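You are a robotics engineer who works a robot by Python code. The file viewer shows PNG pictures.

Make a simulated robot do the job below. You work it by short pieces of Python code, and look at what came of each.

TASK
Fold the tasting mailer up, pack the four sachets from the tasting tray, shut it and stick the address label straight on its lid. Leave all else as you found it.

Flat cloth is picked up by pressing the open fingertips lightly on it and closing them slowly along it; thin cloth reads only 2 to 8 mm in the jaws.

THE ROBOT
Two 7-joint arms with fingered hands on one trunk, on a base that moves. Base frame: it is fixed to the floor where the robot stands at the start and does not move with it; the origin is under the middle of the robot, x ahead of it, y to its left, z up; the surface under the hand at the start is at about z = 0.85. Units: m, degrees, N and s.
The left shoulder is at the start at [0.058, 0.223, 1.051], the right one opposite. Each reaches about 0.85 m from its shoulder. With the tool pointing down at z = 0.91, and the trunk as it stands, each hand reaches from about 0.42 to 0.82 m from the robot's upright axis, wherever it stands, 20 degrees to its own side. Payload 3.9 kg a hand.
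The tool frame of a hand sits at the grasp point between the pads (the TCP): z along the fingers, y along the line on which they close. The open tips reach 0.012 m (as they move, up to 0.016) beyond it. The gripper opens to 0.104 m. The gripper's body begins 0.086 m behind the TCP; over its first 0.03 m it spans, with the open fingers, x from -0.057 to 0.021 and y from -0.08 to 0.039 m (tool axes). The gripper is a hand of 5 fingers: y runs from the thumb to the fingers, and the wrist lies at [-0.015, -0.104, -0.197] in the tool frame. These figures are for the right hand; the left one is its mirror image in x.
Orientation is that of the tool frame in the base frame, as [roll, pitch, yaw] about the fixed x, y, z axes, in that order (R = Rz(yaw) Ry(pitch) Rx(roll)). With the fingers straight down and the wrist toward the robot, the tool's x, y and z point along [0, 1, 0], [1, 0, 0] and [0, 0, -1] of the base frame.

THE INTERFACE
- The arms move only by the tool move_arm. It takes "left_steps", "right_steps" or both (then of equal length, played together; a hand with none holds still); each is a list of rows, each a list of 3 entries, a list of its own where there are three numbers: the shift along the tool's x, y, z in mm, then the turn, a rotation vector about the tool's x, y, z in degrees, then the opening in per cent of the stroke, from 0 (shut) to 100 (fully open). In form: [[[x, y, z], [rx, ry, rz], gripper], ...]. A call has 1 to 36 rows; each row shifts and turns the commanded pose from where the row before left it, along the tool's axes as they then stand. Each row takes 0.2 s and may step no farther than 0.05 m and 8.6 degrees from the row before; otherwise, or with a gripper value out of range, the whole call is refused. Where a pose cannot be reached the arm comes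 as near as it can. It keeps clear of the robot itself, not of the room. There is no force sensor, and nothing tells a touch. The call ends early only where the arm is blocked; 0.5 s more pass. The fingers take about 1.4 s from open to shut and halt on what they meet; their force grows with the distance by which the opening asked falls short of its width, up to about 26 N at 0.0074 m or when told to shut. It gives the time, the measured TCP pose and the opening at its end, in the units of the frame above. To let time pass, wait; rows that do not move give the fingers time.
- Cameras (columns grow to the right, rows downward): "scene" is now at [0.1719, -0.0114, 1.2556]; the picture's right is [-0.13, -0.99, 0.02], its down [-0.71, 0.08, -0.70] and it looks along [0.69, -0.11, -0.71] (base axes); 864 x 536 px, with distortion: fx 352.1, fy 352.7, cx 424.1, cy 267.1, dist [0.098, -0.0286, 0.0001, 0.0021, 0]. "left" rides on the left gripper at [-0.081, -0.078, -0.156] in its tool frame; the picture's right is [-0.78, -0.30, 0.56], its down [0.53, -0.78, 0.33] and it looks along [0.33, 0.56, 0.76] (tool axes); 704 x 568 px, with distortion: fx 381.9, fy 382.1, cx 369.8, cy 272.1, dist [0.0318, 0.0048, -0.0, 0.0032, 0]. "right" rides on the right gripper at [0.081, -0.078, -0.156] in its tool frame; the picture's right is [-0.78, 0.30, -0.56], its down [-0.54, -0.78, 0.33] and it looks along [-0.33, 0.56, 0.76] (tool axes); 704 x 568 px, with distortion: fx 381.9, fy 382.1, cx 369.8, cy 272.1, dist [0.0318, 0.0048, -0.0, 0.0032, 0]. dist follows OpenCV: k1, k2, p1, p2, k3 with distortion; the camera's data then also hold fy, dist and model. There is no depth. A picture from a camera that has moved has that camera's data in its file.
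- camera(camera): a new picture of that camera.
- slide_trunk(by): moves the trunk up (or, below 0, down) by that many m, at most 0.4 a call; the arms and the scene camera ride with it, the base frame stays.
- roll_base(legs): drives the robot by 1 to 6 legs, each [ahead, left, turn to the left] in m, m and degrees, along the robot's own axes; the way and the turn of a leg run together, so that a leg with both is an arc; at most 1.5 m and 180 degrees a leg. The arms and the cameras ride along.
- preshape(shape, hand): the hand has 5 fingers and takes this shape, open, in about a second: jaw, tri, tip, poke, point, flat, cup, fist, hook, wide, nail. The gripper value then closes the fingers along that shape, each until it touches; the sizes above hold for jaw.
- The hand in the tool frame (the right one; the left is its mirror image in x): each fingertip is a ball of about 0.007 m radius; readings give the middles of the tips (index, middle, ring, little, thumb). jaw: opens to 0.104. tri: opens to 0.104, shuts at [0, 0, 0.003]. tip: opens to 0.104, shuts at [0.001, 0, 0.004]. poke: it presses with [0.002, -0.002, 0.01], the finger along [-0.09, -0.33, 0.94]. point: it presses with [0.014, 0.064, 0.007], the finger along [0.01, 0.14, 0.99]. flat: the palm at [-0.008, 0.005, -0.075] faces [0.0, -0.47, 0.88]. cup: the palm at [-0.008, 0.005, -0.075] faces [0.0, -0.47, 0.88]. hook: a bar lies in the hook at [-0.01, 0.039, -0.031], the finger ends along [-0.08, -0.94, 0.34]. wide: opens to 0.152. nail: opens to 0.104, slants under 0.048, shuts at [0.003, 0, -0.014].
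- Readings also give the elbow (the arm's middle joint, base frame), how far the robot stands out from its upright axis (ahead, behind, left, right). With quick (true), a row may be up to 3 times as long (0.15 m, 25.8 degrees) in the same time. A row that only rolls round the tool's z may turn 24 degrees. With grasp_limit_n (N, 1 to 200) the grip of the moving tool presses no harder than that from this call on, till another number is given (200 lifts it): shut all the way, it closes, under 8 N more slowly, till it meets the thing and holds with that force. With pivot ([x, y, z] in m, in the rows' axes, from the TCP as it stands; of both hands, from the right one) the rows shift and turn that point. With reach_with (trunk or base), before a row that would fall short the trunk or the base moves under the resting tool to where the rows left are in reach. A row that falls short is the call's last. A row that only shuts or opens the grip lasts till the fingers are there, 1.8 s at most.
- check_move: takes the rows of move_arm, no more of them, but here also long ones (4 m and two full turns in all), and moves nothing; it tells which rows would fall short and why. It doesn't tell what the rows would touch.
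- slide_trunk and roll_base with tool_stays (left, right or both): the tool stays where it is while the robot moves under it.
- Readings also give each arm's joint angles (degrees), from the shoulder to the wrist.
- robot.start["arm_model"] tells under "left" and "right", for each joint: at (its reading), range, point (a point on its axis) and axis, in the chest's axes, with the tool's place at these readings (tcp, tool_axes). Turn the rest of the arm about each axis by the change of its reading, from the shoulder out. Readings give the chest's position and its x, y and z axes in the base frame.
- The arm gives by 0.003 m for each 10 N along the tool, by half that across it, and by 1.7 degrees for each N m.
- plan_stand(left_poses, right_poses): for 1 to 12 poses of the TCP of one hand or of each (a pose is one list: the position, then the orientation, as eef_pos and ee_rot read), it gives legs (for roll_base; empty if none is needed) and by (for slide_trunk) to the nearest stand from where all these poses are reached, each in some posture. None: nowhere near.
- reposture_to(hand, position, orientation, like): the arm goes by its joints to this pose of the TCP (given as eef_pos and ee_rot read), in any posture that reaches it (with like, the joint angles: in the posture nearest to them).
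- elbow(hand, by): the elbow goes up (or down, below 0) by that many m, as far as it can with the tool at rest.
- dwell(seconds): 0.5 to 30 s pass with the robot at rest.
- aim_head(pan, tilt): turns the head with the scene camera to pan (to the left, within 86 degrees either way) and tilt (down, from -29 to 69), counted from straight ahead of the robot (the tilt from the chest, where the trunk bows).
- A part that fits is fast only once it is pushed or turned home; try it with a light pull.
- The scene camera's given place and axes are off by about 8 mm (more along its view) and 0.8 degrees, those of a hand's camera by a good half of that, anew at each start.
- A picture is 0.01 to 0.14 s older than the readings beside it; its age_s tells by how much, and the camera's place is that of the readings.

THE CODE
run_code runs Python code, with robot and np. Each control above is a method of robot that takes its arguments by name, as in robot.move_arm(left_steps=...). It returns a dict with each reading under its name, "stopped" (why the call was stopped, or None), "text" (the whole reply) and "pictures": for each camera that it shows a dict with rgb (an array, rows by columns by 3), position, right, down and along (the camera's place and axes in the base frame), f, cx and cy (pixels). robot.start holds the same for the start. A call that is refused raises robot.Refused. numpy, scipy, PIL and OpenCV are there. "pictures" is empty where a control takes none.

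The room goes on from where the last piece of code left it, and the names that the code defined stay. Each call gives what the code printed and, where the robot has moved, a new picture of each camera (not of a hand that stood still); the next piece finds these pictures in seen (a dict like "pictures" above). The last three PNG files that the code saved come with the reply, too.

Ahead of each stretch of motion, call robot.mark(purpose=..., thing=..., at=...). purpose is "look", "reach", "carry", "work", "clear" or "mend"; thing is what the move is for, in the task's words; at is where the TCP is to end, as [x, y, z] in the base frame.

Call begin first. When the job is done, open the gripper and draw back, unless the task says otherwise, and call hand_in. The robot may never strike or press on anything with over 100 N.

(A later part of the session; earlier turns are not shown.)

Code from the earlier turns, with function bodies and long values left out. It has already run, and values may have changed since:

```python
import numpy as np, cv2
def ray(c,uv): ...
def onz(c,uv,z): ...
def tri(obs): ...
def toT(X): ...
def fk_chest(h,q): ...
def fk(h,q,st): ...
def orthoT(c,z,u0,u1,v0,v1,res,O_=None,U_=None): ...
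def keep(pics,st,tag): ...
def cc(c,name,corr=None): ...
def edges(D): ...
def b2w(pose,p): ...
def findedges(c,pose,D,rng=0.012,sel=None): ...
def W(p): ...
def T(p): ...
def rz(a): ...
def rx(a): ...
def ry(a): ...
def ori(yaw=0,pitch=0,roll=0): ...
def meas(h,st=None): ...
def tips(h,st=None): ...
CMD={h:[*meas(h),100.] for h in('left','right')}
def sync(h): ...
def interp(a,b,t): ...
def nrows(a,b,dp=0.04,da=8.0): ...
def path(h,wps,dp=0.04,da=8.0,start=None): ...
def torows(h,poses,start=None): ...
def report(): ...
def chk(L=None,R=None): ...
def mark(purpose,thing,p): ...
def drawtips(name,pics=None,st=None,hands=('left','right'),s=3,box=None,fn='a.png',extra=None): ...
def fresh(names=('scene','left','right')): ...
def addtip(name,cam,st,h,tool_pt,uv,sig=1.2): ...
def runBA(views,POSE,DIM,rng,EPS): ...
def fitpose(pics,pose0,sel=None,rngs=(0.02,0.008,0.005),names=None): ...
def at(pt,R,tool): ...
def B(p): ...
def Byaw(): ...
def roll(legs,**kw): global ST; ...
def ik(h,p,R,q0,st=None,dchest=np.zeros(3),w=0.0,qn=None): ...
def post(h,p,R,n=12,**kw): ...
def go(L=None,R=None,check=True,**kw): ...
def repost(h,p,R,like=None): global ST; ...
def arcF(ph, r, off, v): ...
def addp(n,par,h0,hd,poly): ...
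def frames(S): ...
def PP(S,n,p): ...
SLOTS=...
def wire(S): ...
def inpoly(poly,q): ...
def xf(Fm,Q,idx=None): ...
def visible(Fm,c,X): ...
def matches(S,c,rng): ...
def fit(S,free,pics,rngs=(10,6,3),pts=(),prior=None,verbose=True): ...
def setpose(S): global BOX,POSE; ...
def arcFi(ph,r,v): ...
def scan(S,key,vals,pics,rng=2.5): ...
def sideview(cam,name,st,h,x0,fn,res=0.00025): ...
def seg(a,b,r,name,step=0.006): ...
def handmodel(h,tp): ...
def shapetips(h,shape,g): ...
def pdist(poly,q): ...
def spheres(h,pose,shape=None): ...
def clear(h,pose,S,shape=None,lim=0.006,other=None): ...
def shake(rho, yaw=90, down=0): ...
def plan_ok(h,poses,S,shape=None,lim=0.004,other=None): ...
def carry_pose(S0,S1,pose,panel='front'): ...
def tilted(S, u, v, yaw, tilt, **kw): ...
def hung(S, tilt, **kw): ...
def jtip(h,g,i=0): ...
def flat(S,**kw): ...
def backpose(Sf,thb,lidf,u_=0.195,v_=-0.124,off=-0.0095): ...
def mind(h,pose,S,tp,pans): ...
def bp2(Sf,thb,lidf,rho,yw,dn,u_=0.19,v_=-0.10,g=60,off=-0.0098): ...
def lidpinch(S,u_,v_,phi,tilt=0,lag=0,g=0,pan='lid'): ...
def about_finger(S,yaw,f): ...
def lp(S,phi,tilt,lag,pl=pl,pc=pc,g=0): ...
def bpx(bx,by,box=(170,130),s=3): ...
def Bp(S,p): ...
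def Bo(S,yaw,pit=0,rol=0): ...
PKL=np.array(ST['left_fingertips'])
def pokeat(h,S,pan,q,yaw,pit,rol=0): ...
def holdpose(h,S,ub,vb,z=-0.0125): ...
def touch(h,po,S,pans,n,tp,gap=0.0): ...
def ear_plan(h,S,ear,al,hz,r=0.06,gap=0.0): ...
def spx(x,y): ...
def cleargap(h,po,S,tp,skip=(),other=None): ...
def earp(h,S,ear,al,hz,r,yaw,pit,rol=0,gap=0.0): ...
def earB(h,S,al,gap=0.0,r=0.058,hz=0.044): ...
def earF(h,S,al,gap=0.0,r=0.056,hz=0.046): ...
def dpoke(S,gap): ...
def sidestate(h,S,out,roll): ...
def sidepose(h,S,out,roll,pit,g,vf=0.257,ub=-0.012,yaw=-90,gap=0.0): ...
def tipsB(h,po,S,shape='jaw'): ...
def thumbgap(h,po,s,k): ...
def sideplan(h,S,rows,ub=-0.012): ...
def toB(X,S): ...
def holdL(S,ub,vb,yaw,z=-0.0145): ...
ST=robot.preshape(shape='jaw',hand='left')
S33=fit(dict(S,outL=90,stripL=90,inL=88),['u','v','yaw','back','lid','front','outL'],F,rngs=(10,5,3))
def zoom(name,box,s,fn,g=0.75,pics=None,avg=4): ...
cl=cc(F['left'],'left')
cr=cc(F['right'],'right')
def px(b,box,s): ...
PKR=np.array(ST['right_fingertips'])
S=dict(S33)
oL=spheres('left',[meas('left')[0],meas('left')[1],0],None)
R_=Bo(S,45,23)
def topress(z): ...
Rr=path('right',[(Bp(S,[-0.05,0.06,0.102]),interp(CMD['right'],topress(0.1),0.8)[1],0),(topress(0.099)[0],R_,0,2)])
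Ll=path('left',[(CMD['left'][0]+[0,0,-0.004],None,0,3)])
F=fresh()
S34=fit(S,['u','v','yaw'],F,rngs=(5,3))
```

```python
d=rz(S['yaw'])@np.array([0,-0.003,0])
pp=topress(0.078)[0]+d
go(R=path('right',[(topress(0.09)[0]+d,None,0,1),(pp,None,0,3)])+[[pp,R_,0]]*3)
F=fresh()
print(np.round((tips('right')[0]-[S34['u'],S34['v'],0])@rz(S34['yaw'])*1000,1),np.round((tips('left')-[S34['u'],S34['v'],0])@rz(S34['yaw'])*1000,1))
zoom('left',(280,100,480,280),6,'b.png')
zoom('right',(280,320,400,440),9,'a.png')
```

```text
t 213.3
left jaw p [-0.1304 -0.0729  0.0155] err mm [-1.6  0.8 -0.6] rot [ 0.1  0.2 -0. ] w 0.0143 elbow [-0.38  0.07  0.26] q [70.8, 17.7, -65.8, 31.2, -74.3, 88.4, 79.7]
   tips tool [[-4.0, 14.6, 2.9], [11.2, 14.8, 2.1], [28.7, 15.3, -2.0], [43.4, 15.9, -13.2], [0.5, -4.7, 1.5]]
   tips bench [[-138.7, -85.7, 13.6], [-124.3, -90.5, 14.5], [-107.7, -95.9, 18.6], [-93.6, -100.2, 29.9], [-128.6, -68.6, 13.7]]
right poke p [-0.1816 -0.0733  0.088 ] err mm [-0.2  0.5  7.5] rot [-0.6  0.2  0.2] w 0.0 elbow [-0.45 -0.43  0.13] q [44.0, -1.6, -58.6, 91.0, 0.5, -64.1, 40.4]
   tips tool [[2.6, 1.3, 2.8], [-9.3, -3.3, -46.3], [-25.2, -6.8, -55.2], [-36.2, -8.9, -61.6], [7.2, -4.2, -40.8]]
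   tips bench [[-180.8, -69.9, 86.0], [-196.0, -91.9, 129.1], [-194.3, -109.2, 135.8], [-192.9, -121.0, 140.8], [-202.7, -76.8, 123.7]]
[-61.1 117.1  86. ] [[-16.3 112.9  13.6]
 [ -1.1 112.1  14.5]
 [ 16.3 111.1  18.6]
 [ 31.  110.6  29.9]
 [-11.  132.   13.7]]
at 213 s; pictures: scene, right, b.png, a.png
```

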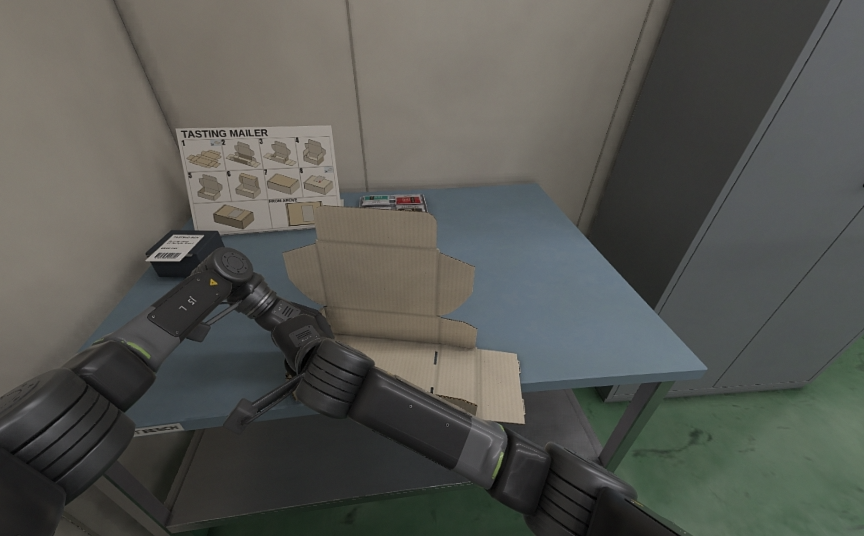

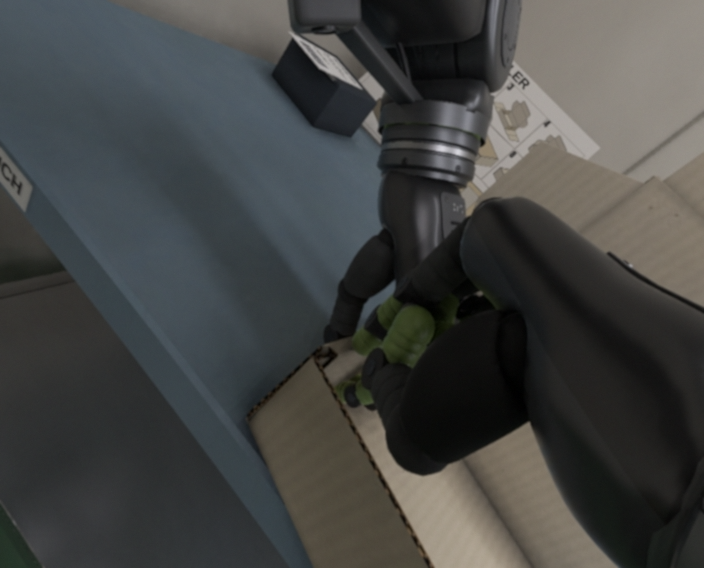

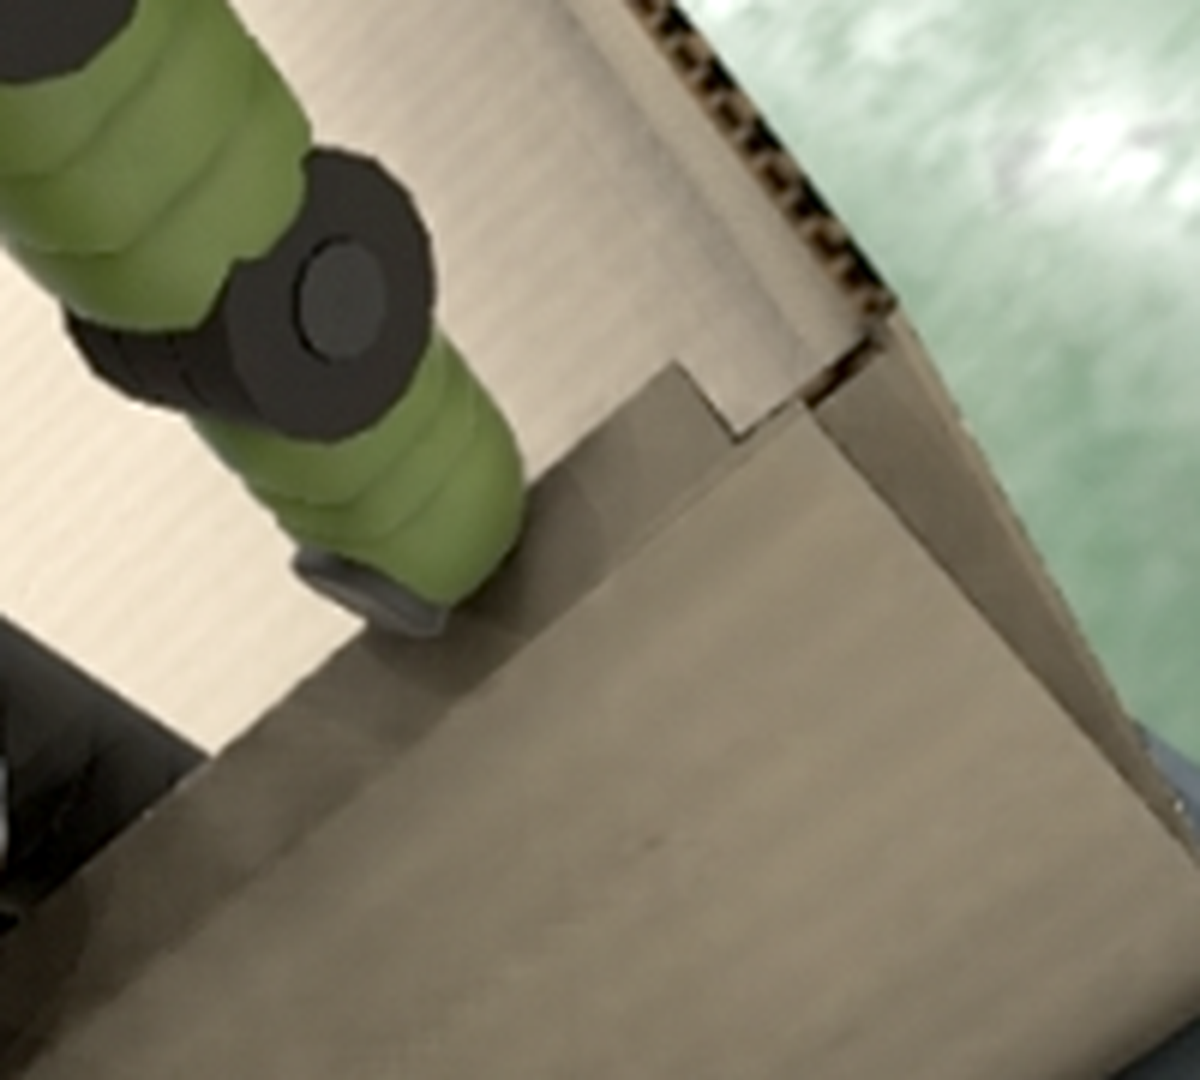

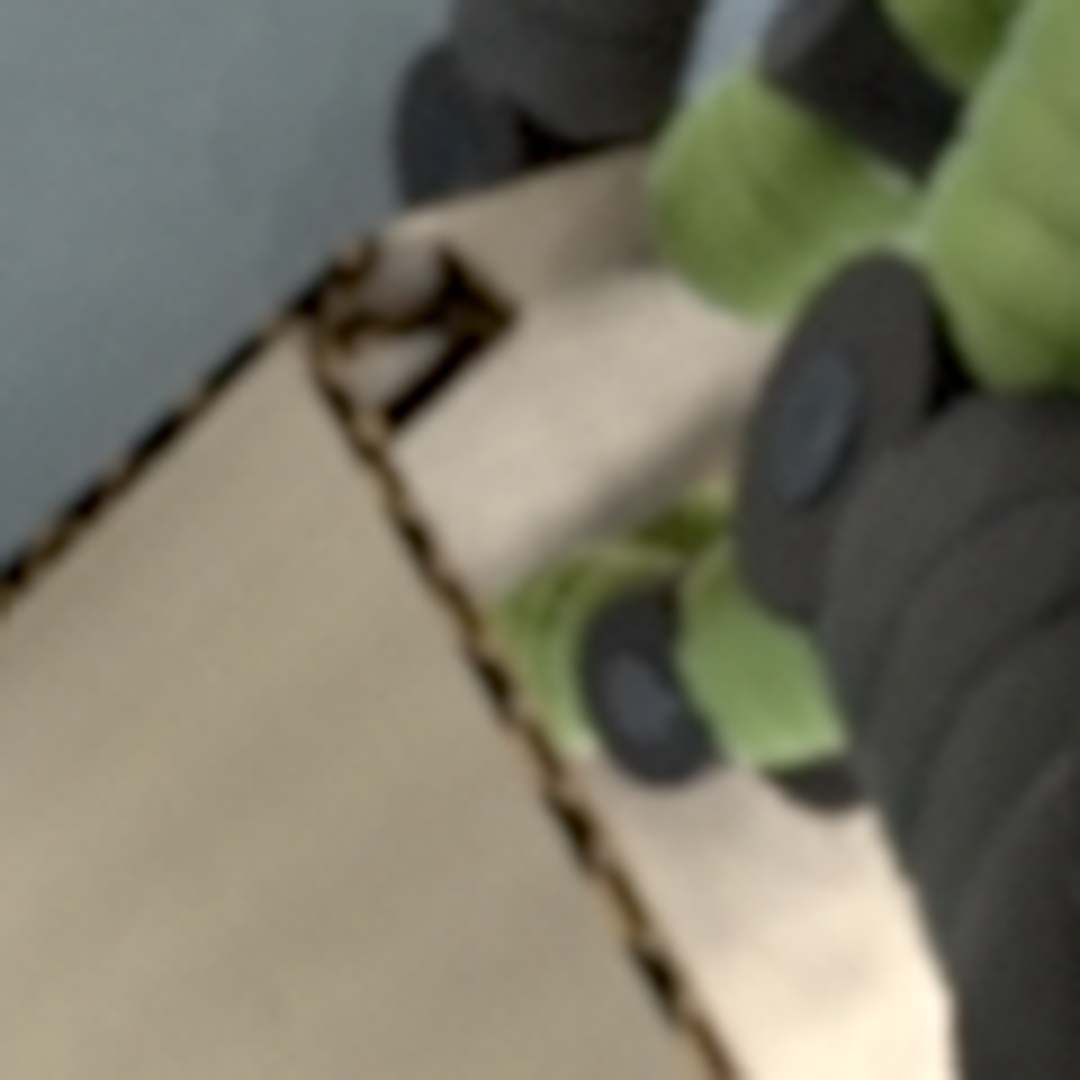

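```python
pL_,RL_=CMD['left'][0],CMD['left'][1]
go(L=[[pL_,RL_,g] for g in (10,14,18,22,28,36)])
F=fresh()
print(np.round((tips('right')[0]-[S34['u'],S34['v'],0])@rz(S34['yaw'])*1000,1),np.round((tips('left')-[S34['u'],S34['v'],0])@rz(S34['yaw'])*1000,1))
zoom('left',(280,100,480,280),6,'b.png')
zoom('right',(280,320,400,440),9,'a.png')
```

```text
t 216.1
left jaw p [-0.129  -0.0727  0.0169] err mm [-0.2  0.9  0.8] rot [ 0.   0.4 -0.1] w 0.0362 elbow [-0.38  0.07  0.26] q [70.8, 17.8, -65.8, 31.3, -74.3, 88.5, 79.7]
   tips tool [[-6.4, 25.8, 5.0], [11.1, 26.1, 3.8], [27.7, 25.8, 0.3], [42.2, 28.4, -12.4], [0.7, -25.6, 2.8]]
   tips bench [[-142.9, -95.7, 13.7], [-126.3, -101.2, 15.0], [-110.3, -105.6, 18.6], [-97.1, -111.6, 31.5], [-120.7, -48.8, 12.3]]
right poke p [-0.1811 -0.0733  0.0883] err mm [0.3 0.5 7.8] rot [-0.5  0.2  0.2] w 0.0 elbow [-0.45 -0.43  0.13] q [44.0, -1.6, -58.7, 90.9, 0.5, -64.0, 40.4]
   tips tool [[2.6, 1.3, 2.8], [-9.3, -3.3, -46.3], [-25.2, -6.8, -55.2], [-36.2, -8.9, -61.6], [7.2, -4.2, -40.8]]
   tips bench [[-180.3, -69.9, 86.3], [-195.4, -91.9, 129.4], [-193.6, -109.1, 136.1], [-192.3, -120.9, 141.1], [-202.1, -76.8, 124.1]]
[-60.6 117.3  86.3] [[-17.8 102.1  13.7]
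 [ -0.3 101.2  15. ]
 [ 16.3 101.1  18.6]
 [ 30.6  98.8  31.5]
 [ -8.6 153.2  12.3]]
at 216 s; pictures: scene, left, b.png, a.png
```

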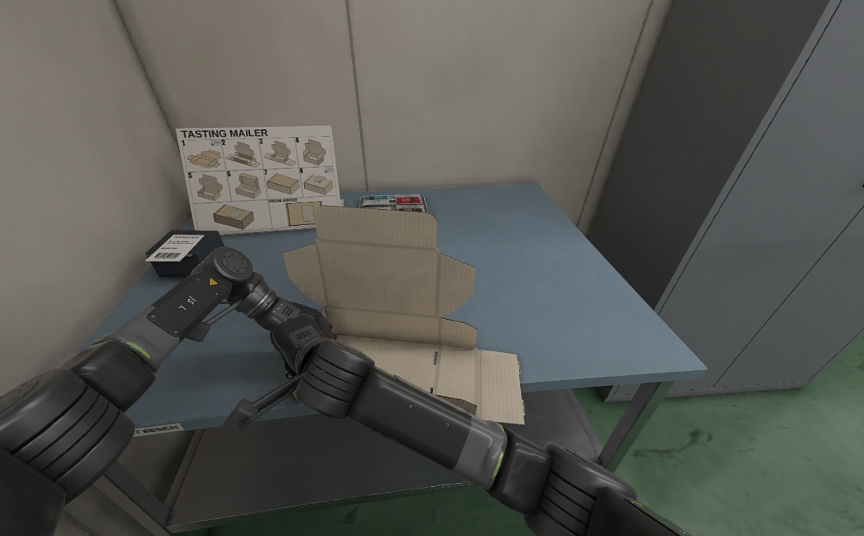

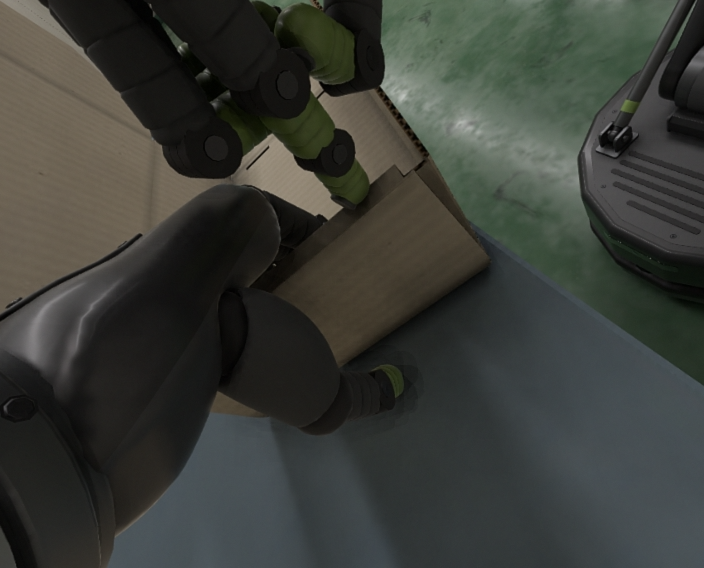

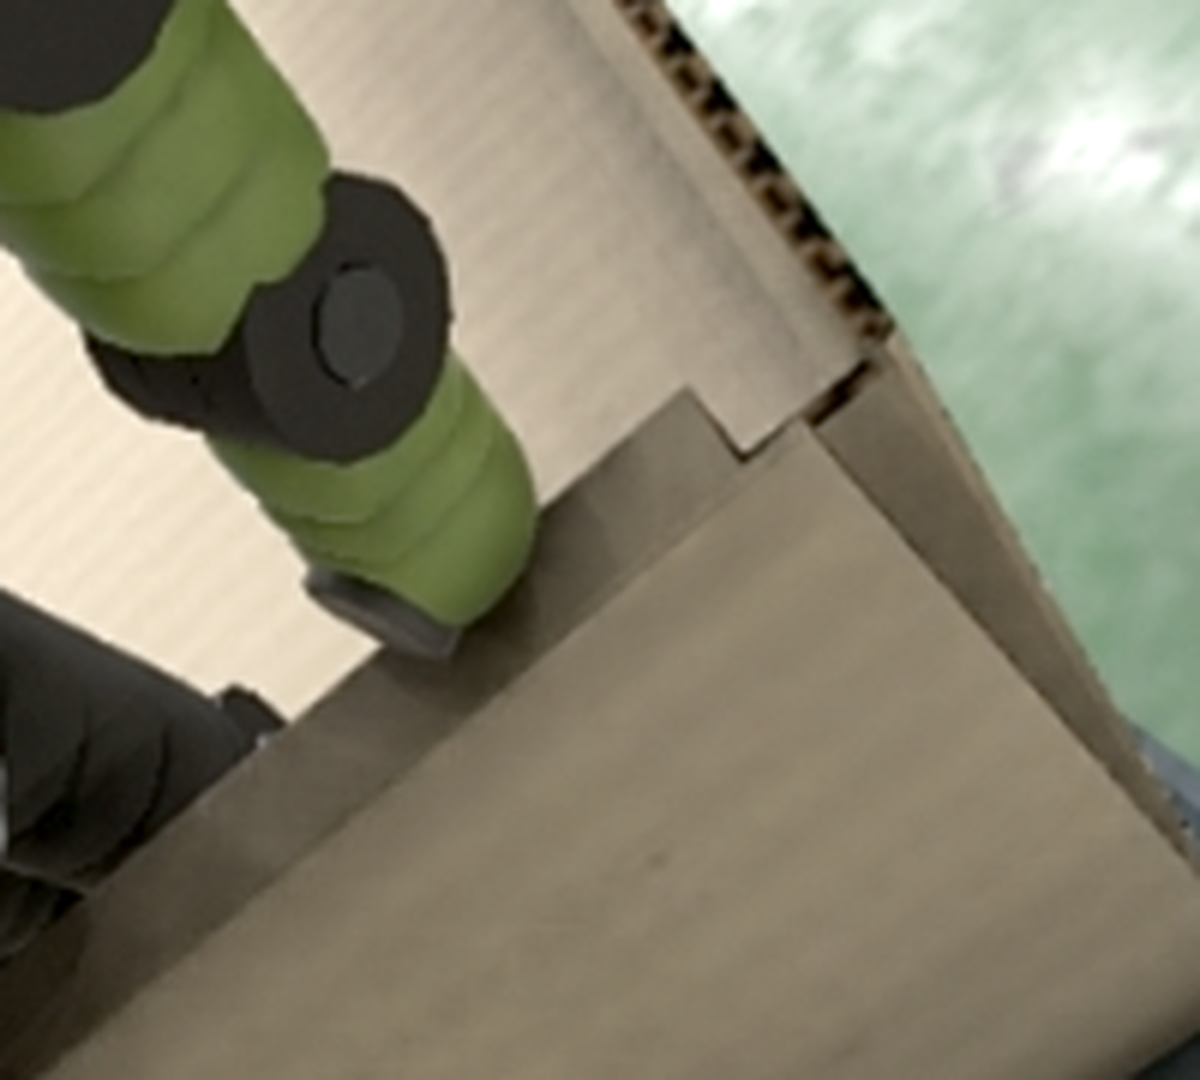

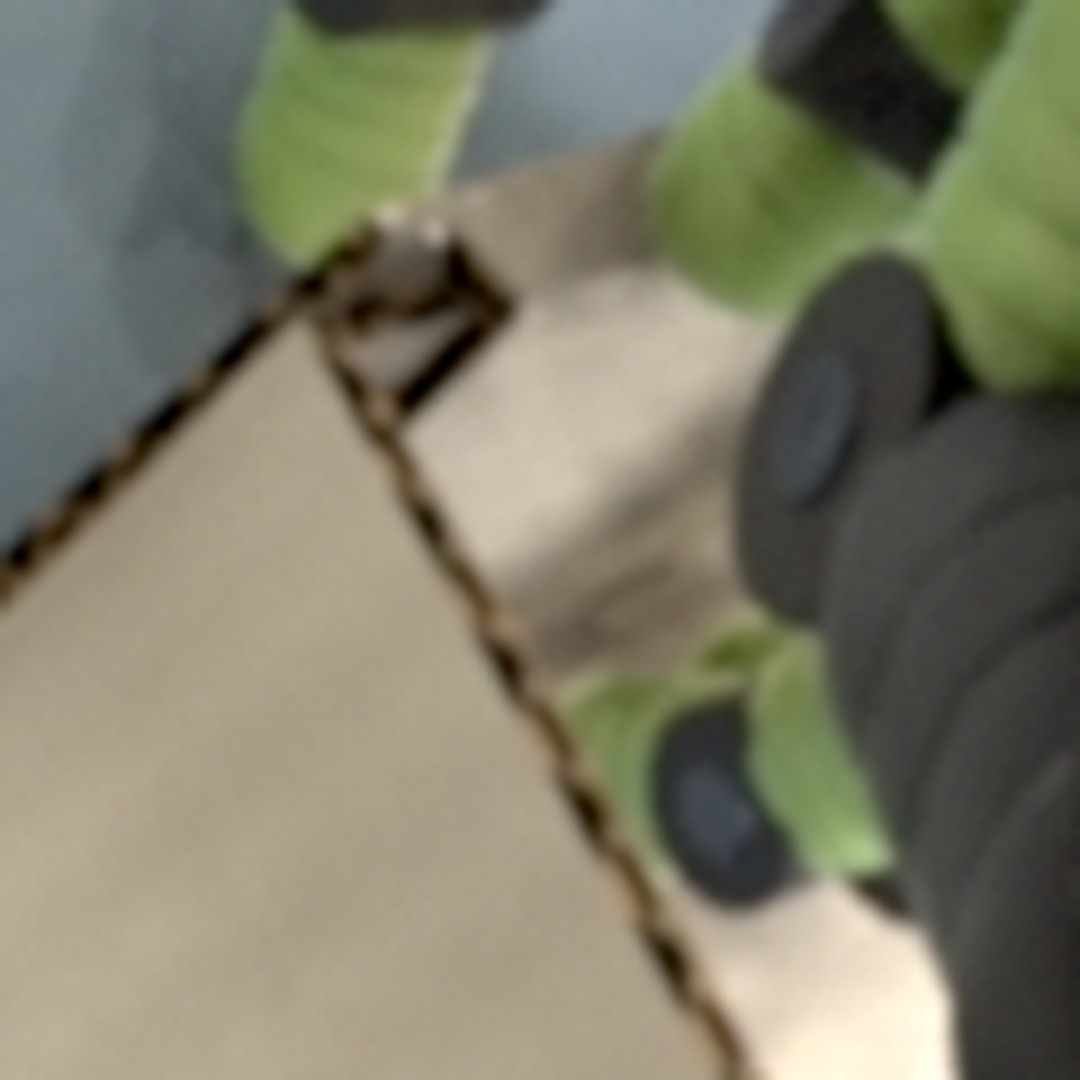

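```python
pv=[Bp(S34,[-0.018,-0.01,0.07]),Bo(S34,92,14,0),0]
Rr=path('right',[(pp+[0,0,0.010],None,0,3),(pp+[0,0,0.025],None,0,1),(Bp(S34,[-0.04,0.05,0.10]),Bo(S34,65,18,0),0),(pv[0],pv[1],0)])
plan_ok('right',Rr[4:],S34,PKR,0.005)
mark('clear','left side wall',pv[0])
go(R=Rr)
F=fresh(); keep(F,ST,'pressedL')
zoom('right',(290,170,430,300),9,'a.png')
```

```text
t 219.0
left jaw p [-0.1299 -0.0733  0.0168] err mm [-1.1  0.4  0.7] rot [ 0.   0.4 -0.1] w 0.0362 elbow [-0.38  0.07  0.25] q [70.8, 18.2, -65.8, 32.2, -74.3, 88.4, 80.1]
   tips tool [[-6.4, 25.8, 5.0], [11.1, 26.1, 3.8], [27.7, 25.8, 0.3], [42.2, 28.4, -12.4], [0.7, -25.6, 2.8]]
   tips bench [[-143.8, -96.3, 13.6], [-127.2, -101.7, 14.9], [-111.2, -106.2, 18.5], [-98.0, -112.1, 31.4], [-121.5, -49.3, 12.2]]
right poke p [-0.1707 -0.2058  0.0709] err mm [ 1.7 -1.9  0.9] rot [-0.3  0.1  0.3] w 0.0 elbow [-0.41 -0.56  0.2 ] q [58.3, 21.8, -59.0, 79.9, 84.5, -55.8, -36.0]
   tips tool [[1.9, -1.1, 3.4], [-9.3, -3.3, -46.3], [-25.2, -6.8, -55.2], [-36.2, -8.9, -61.6], [7.2, -4.2, -40.8]]
   tips bench [[-172.6, -205.6, 67.3], [-164.9, -222.2, 114.9], [-150.7, -231.4, 122.6], [-140.8, -237.4, 128.3], [-180.9, -217.9, 109.4]]
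at 219 s; pictures: scene, right, a.png
```

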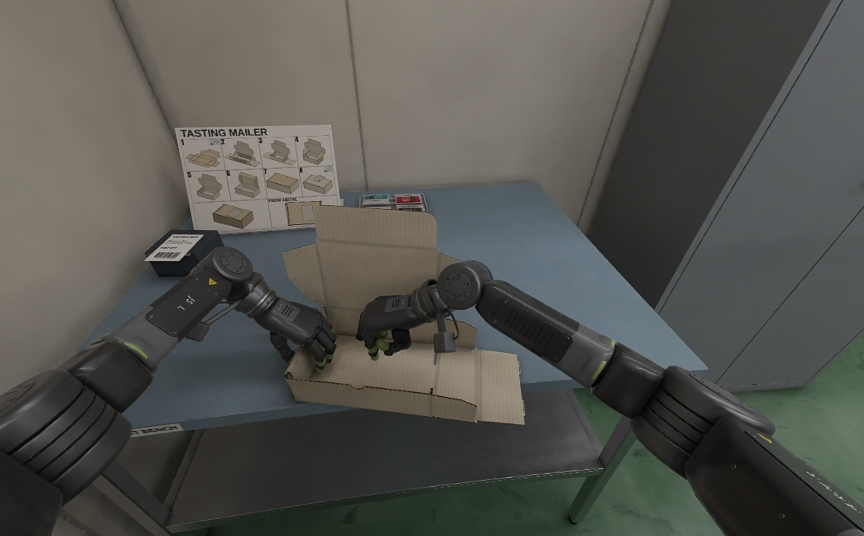

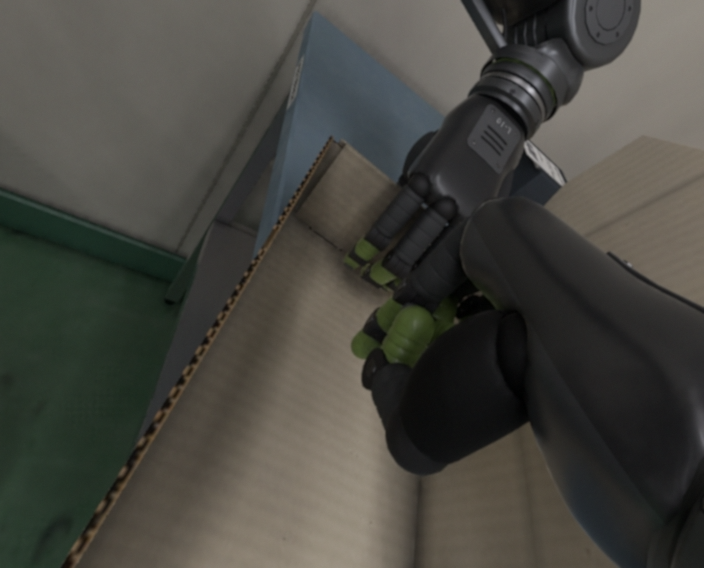

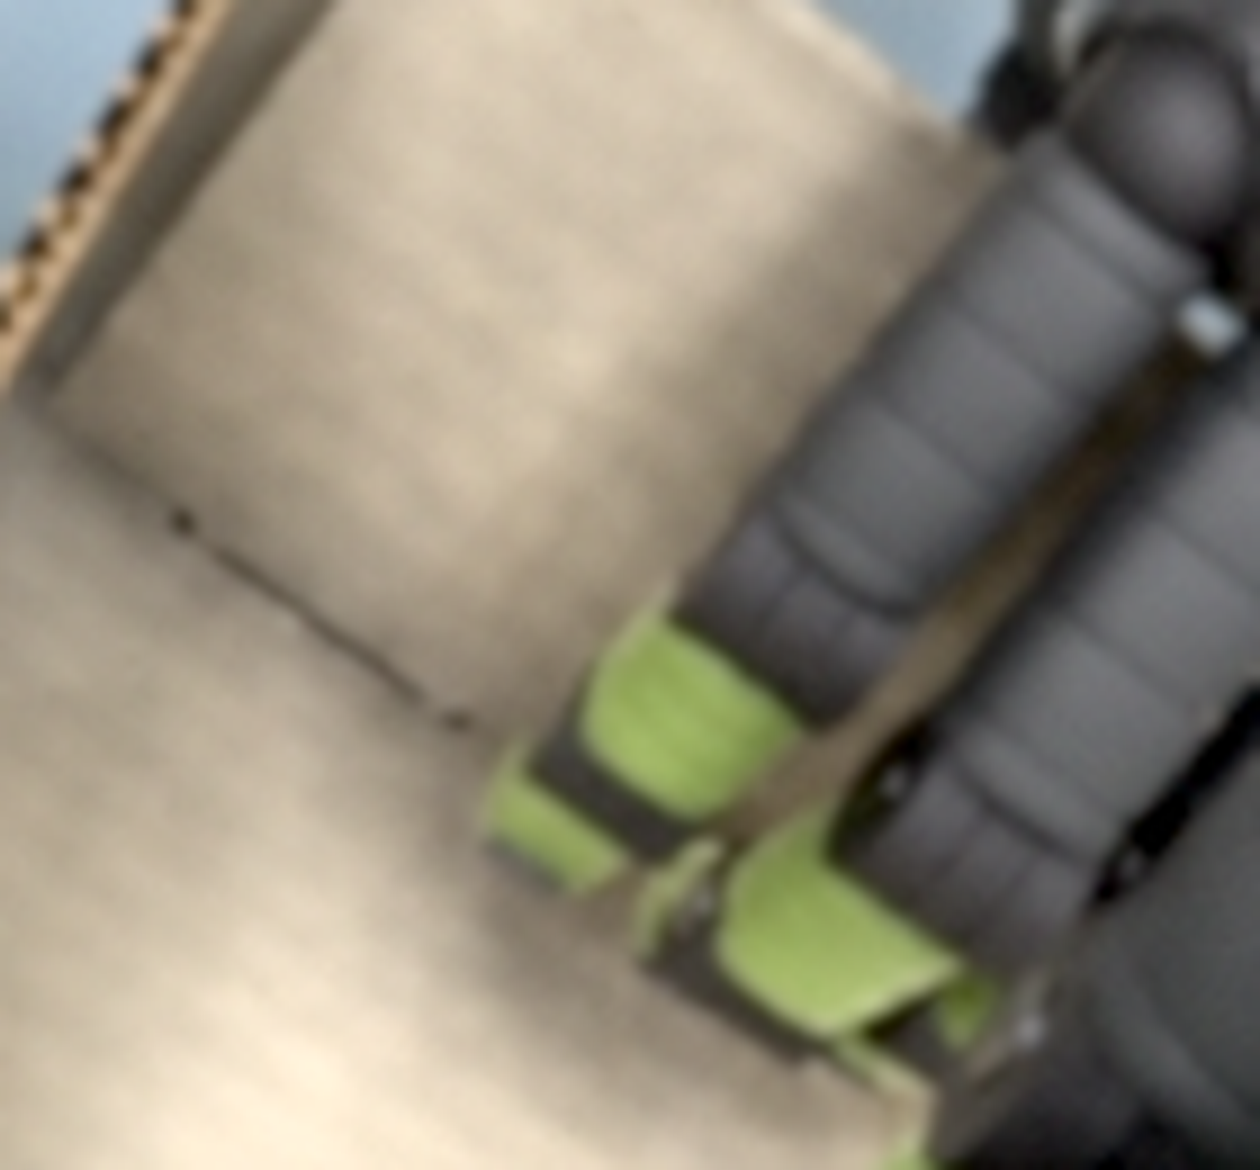

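```python
S35=fit(dict(S34,outL=90,stripL=90,inL=90),['u','v','yaw','back','lid','front','dustR','earBR'],F,rngs=(6,3)); S=dict(S35)
HL=holdL(S,-0.010,0.028,-60)
p0=CMD['left'][0]; R0_=CMD['left'][1]; d=rz(S['yaw'])@np.array([0,-0.004,0])
Ll=path('left',[(p0+d+[0,0,0.012],R0_,50,1),(p0+d+[0,0,0.088],R0_,60,3),(Bp(S,[-0.012,0.035,0.103]),HL[1],100)])
pe,_=earB('right',S,5,gap=0.010,r=0.060,hz=0.040)
pre=[pe[0]+rz(S['yaw'])@np.array([0.002,-0.045,0.012]),pe[1],0]
Rr=path('right',[(Bp(S,[-0.01,-0.16,0.085]),Bo(S,86,22,8),0),(Bp(S,[0.03,-0.25,0.075]),Bo(S,80,34,16),0),(pre[0],pre[1],0)])
plan_ok('left',Ll,S,'jaw',0.005); plan_ok('right',Rr,S,PKR,0.008,lambda i:spheres('left',Ll[min(i,len(Ll)-1)],'jaw'))
print(len(Ll),len(Rr))
mark('reach','mailer base and back-right ear',HL[0])
go(L=Ll,R=Rr,quiet=True)
ST=robot.preshape(shape='wide',hand='left'); CMD['left'][2]=100
report()
F=fresh()
S36=fit(S,['u','v','yaw','back','lid','front','dustR','earBR'],F,rngs=(8,4,3))
drawtips('left',pics=F,s=2,fn='b.png',extra=wire(S36))
```

```text
([('scene', 240, 0.5), ('left', 122, 0.88), ('right', 90, 0.67)], [])
{'u': (-0.1515, 0.2), 'v': (-0.1976, 0.2), 'yaw': (-14.6, 0.1), 'back': (85.3, 0.8), 'lid': (1.8, 1.1), 'front': (86.5, 0.3), 'dustR': (-1.0, 1.7), 'earBR': (4.4, 1.1)}
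9 9
left wide p [-0.156  -0.1604  0.1024] err mm [-1.7  0.3 -0.6] rot [0.3 0.1 0.1] w 0.1507 elbow [-0.4   0.14  0.27] q [72.4, 30.5, -69.7, 78.3, -87.8, 64.9, 145.7]
   tips tool [[-5.7, 82.0, -14.1], [10.5, 79.7, -10.6], [27.9, 79.5, -12.3], [45.1, 73.7, -33.1], [-0.8, -82.9, -13.4]]
   tips bench [[-139.9, -240.9, 116.8], [-124.9, -234.4, 113.3], [-108.1, -229.6, 115.0], [-93.1, -219.4, 135.8], [-178.7, -80.6, 115.5]]
right poke p [-0.1102 -0.4425  0.0564] err mm [-0.1  2.5  1.6] rot [-0.1 -0.  -0.2] w 0.0 elbow [-0.44 -0.61  0.19] q [51.7, 29.2, -32.2, 37.6, 123.2, -78.4, -80.9]
   tips tool [[1.9, -1.1, 3.4], [-9.3, -3.3, -46.3], [-25.2, -6.8, -55.2], [-36.2, -8.9, -61.6], [7.2, -4.2, -40.8]]
   tips bench [[-112.3, -440.3, 53.7], [-104.5, -479.6, 85.3], [-91.6, -493.0, 85.3], [-82.6, -502.2, 85.7], [-119.8, -471.2, 85.0]]
([('scene', 285, 0.67), ('left', 223, 0.27), ('right', 296, 0.47)], [])
{'u': (-0.15, 0.1), 'v': (-0.1983, 0.2), 'yaw': (-14.4, 0.0), 'back': (88.2, 0.5), 'lid': (-2.4, 0.8), 'front': (84.5, 0.2), 'dustR': (-1.2, 0.7), 'earBR': (4.2, 0.5)}
at 223 s; pictures: scene, right, left, b.png
```

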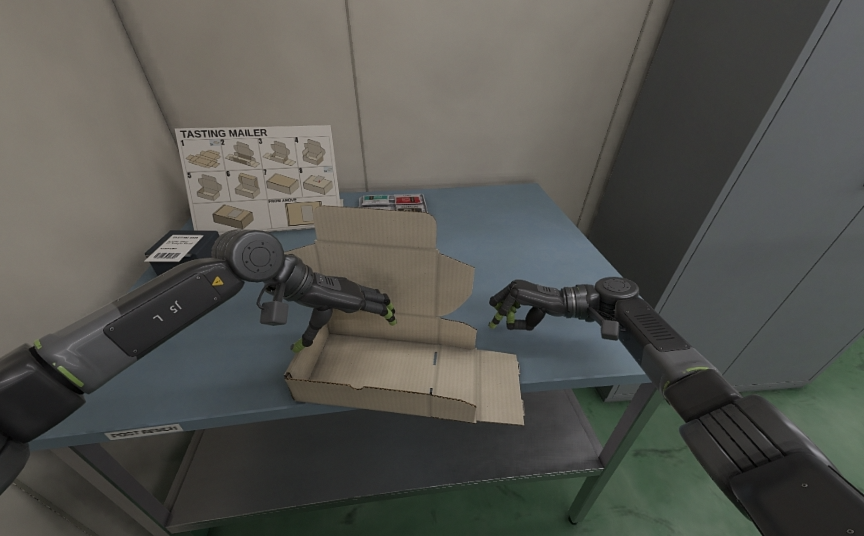

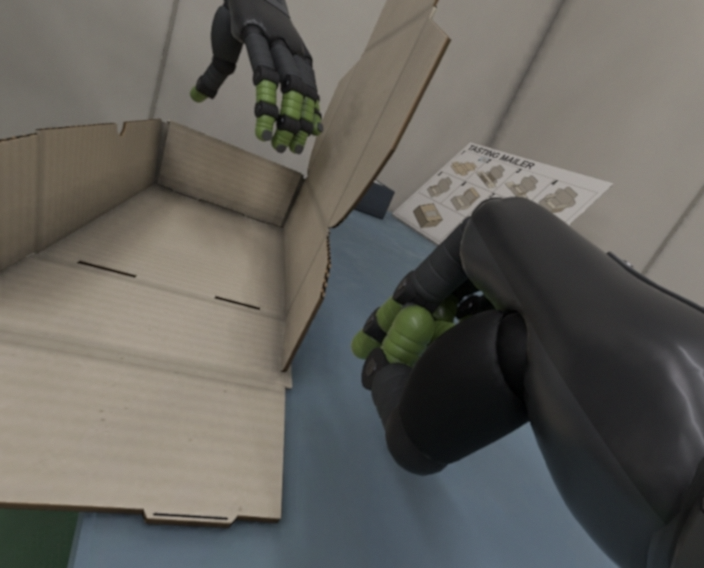

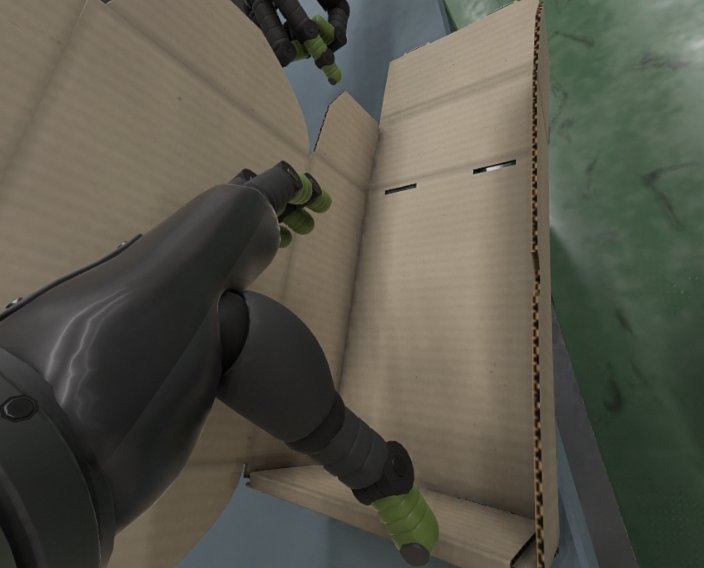

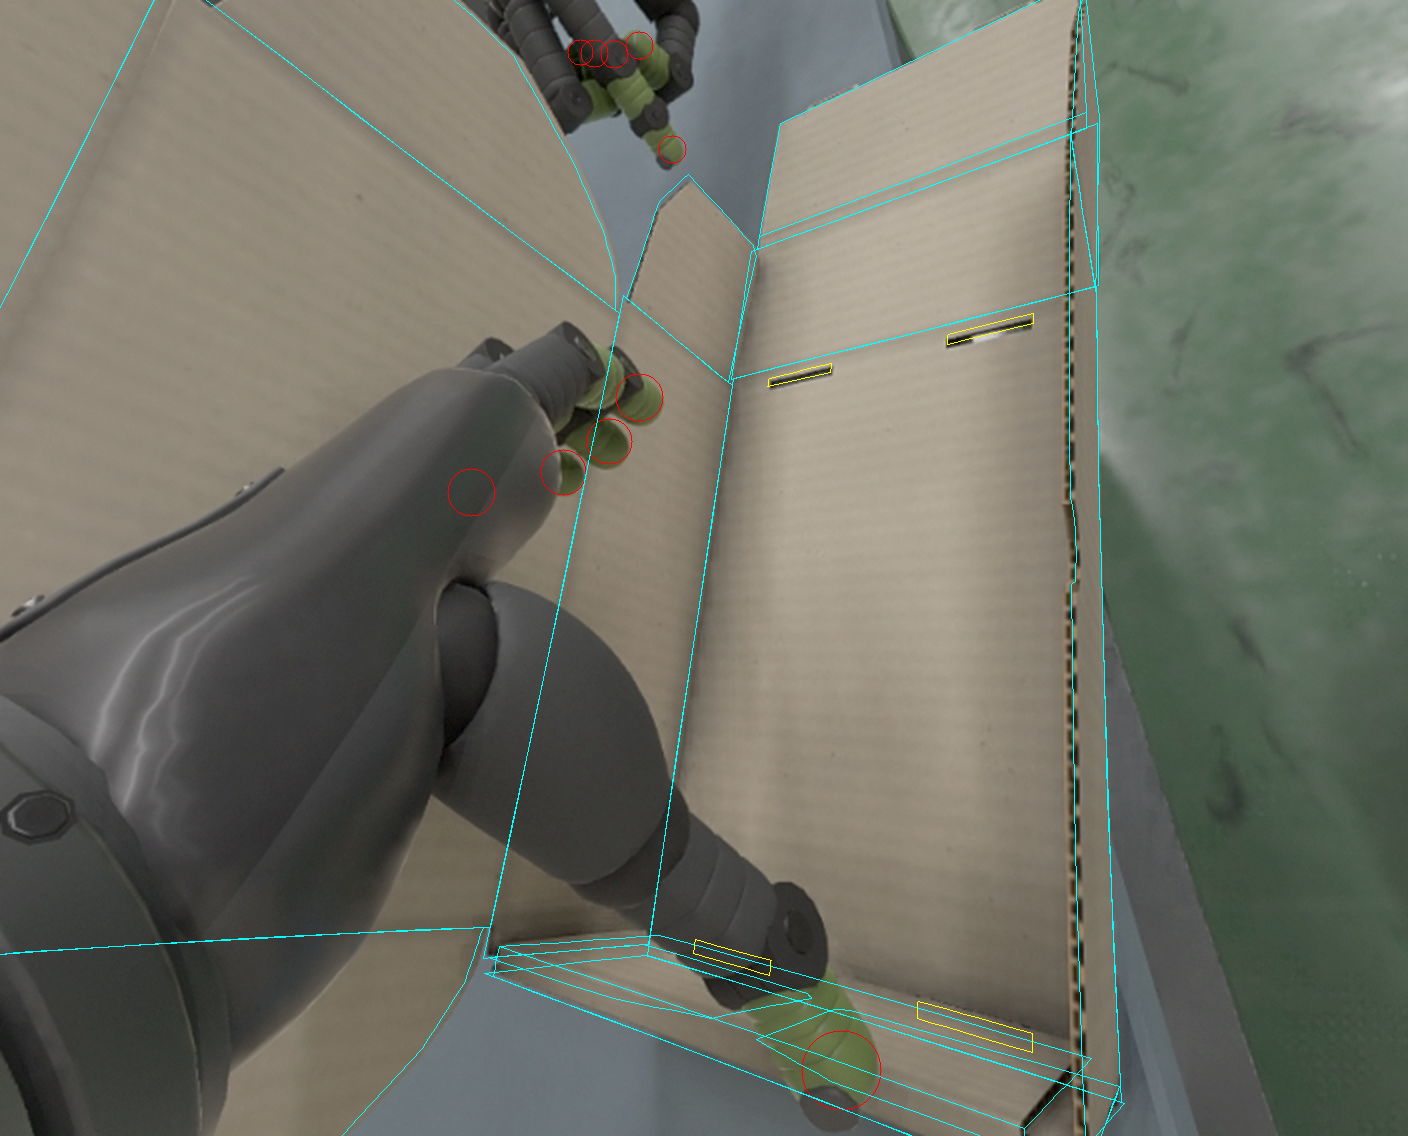

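```python
S=dict(S36); HL=holdL(S,-0.011,0.025,-60,z=-0.0155); WL=np.array(ST['left_fingertips'])
Ll=path('left',[(HL[0]+[0,0,0.09],HL[1],100,1),(HL[0]+[0,0,0.02],HL[1],100,3),(HL[0],HL[1],100,3)])
plan_ok('left',Ll[:-3],S,WL,0.004)
oL=spheres('left',[HL[0]+[0,0,0.01],HL[1],100],WL)
def earB(h,S,al,gap=0.0,r=0.058,hz=0.044):
    ear='earBL' if h=='left' else 'earBR'; tp=PKL if h=='left' else PKR
    po,s=earp(h,S,ear,al,hz,r,np.interp(al,[0,30,60,90,130],[-75,-60,-46,-35,-25]),np.interp(al,[0,30,130],[40,38,38]),np.interp(al,[0,60,90,130],[-20,-20,-15,-8]),0.006)
    return touch(h,po,s,[ear],-frames(s)[ear][0][:,2],tp,gap),s
pe,_=earB('right',S,4,gap=0.007,r=0.058,hz=0.040)
Ra=path('right',[(pe[0],pe[1],0,len(Ll))])
plan_ok('right',Ra,S,PKR,0.005)
wps=[]
for al in (10,25,42,60):
    po,s=earB('right',dict(S,back=91),al,r=0.057,hz=0.041); wps.append((po[0],po[1],0,1))
    print(al,cleargap('right',po,s,PKR,[('index3','earBR'),('index2','earBR'),('index1','earBR')],oL))
Rb=path('right',wps,start=Ra[-1])
go(L=Ll,R=Ra,quiet=True)
mark('work','back-right ear',po[0])
go(R=Rb)
F=fresh()
S37=fit(dict(S,earBR=58,back=91),['u','v','yaw','back','lid','front','dustR','earBR'],F,rngs=(10,6,3))
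drawtips('right',pics=F,s=2,fn='b.png',extra=wire(S37))
R0,t0=frames(S37)['earBR']; print(np.round((tips('right')[0]-t0)@R0*1000)); R0,t0=frames(S37)['base']; print(np.round((tips('left')-t0)@R0*1000))
```

```text
10 (7, 'thumb2|earBR')
25 (9, 'thumb2|earBR')
42 (12, 'thumb2|earBR')
60 (16, 'thumb2|earBR')
t 228.1
left wide p [-0.1536 -0.1717 -0.006 ] err mm [ 0.9 -0.4  9.5] rot [-0.6  0.9 -0.4] w 0.1519 elbow [-0.41  0.12  0.22] q [62.8, 26.6, -72.0, 70.6, -91.2, 54.7, 137.9]
   tips tool [[-6.0, 82.6, -14.0], [10.8, 83.4, -14.0], [27.9, 82.9, -17.1], [46.0, 76.8, -36.9], [-0.7, -83.8, -16.1]]
   tips bench [[-136.8, -252.6, 9.5], [-120.5, -248.7, 9.8], [-104.2, -243.5, 13.1], [-88.9, -232.3, 33.1], [-177.7, -91.2, 8.5]]
right poke p [-0.1568 -0.3626  0.0447] err mm [-2.1  0.3  0.4] rot [ 0.1  0.  -0.1] w 0.0 elbow [-0.55 -0.67  0.15] q [28.9, 42.8, -41.0, 91.2, 106.3, -20.9, -43.1]
   tips tool [[1.6, 0.4, 3.1], [-9.3, -3.3, -46.3], [-25.2, -6.8, -55.2], [-36.2, -8.9, -61.6], [7.2, -4.2, -40.8]]
   tips bench [[-156.6, -359.5, 43.1], [-167.2, -397.9, 74.5], [-161.7, -415.6, 74.6], [-157.7, -427.9, 75.1], [-177.2, -383.7, 74.3]]
([('scene', 249, 0.61), ('left', 55, 0.67), ('right', 173, 0.59)], [])
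{'u': (-0.1499, 0.2), 'v': (-0.1978, 0.2), 'yaw': (-14.5, 0.1), 'back': (88.0, 0.4), 'lid': (0.2, 0.7), 'front': (85.4, 0.2), 'dustR': (2.4, 0.8), 'earBR': (59.4, 0.4)}
[ 118. -180.   -9.]
[[ 26. -50.   7.]
 [ 41. -42.   7.]
 [ 56. -33.  10.]
 [ 68. -18.  30.]
 [-54.  96.   6.]]
at 228 s; pictures: scene, right, left, b.png
```

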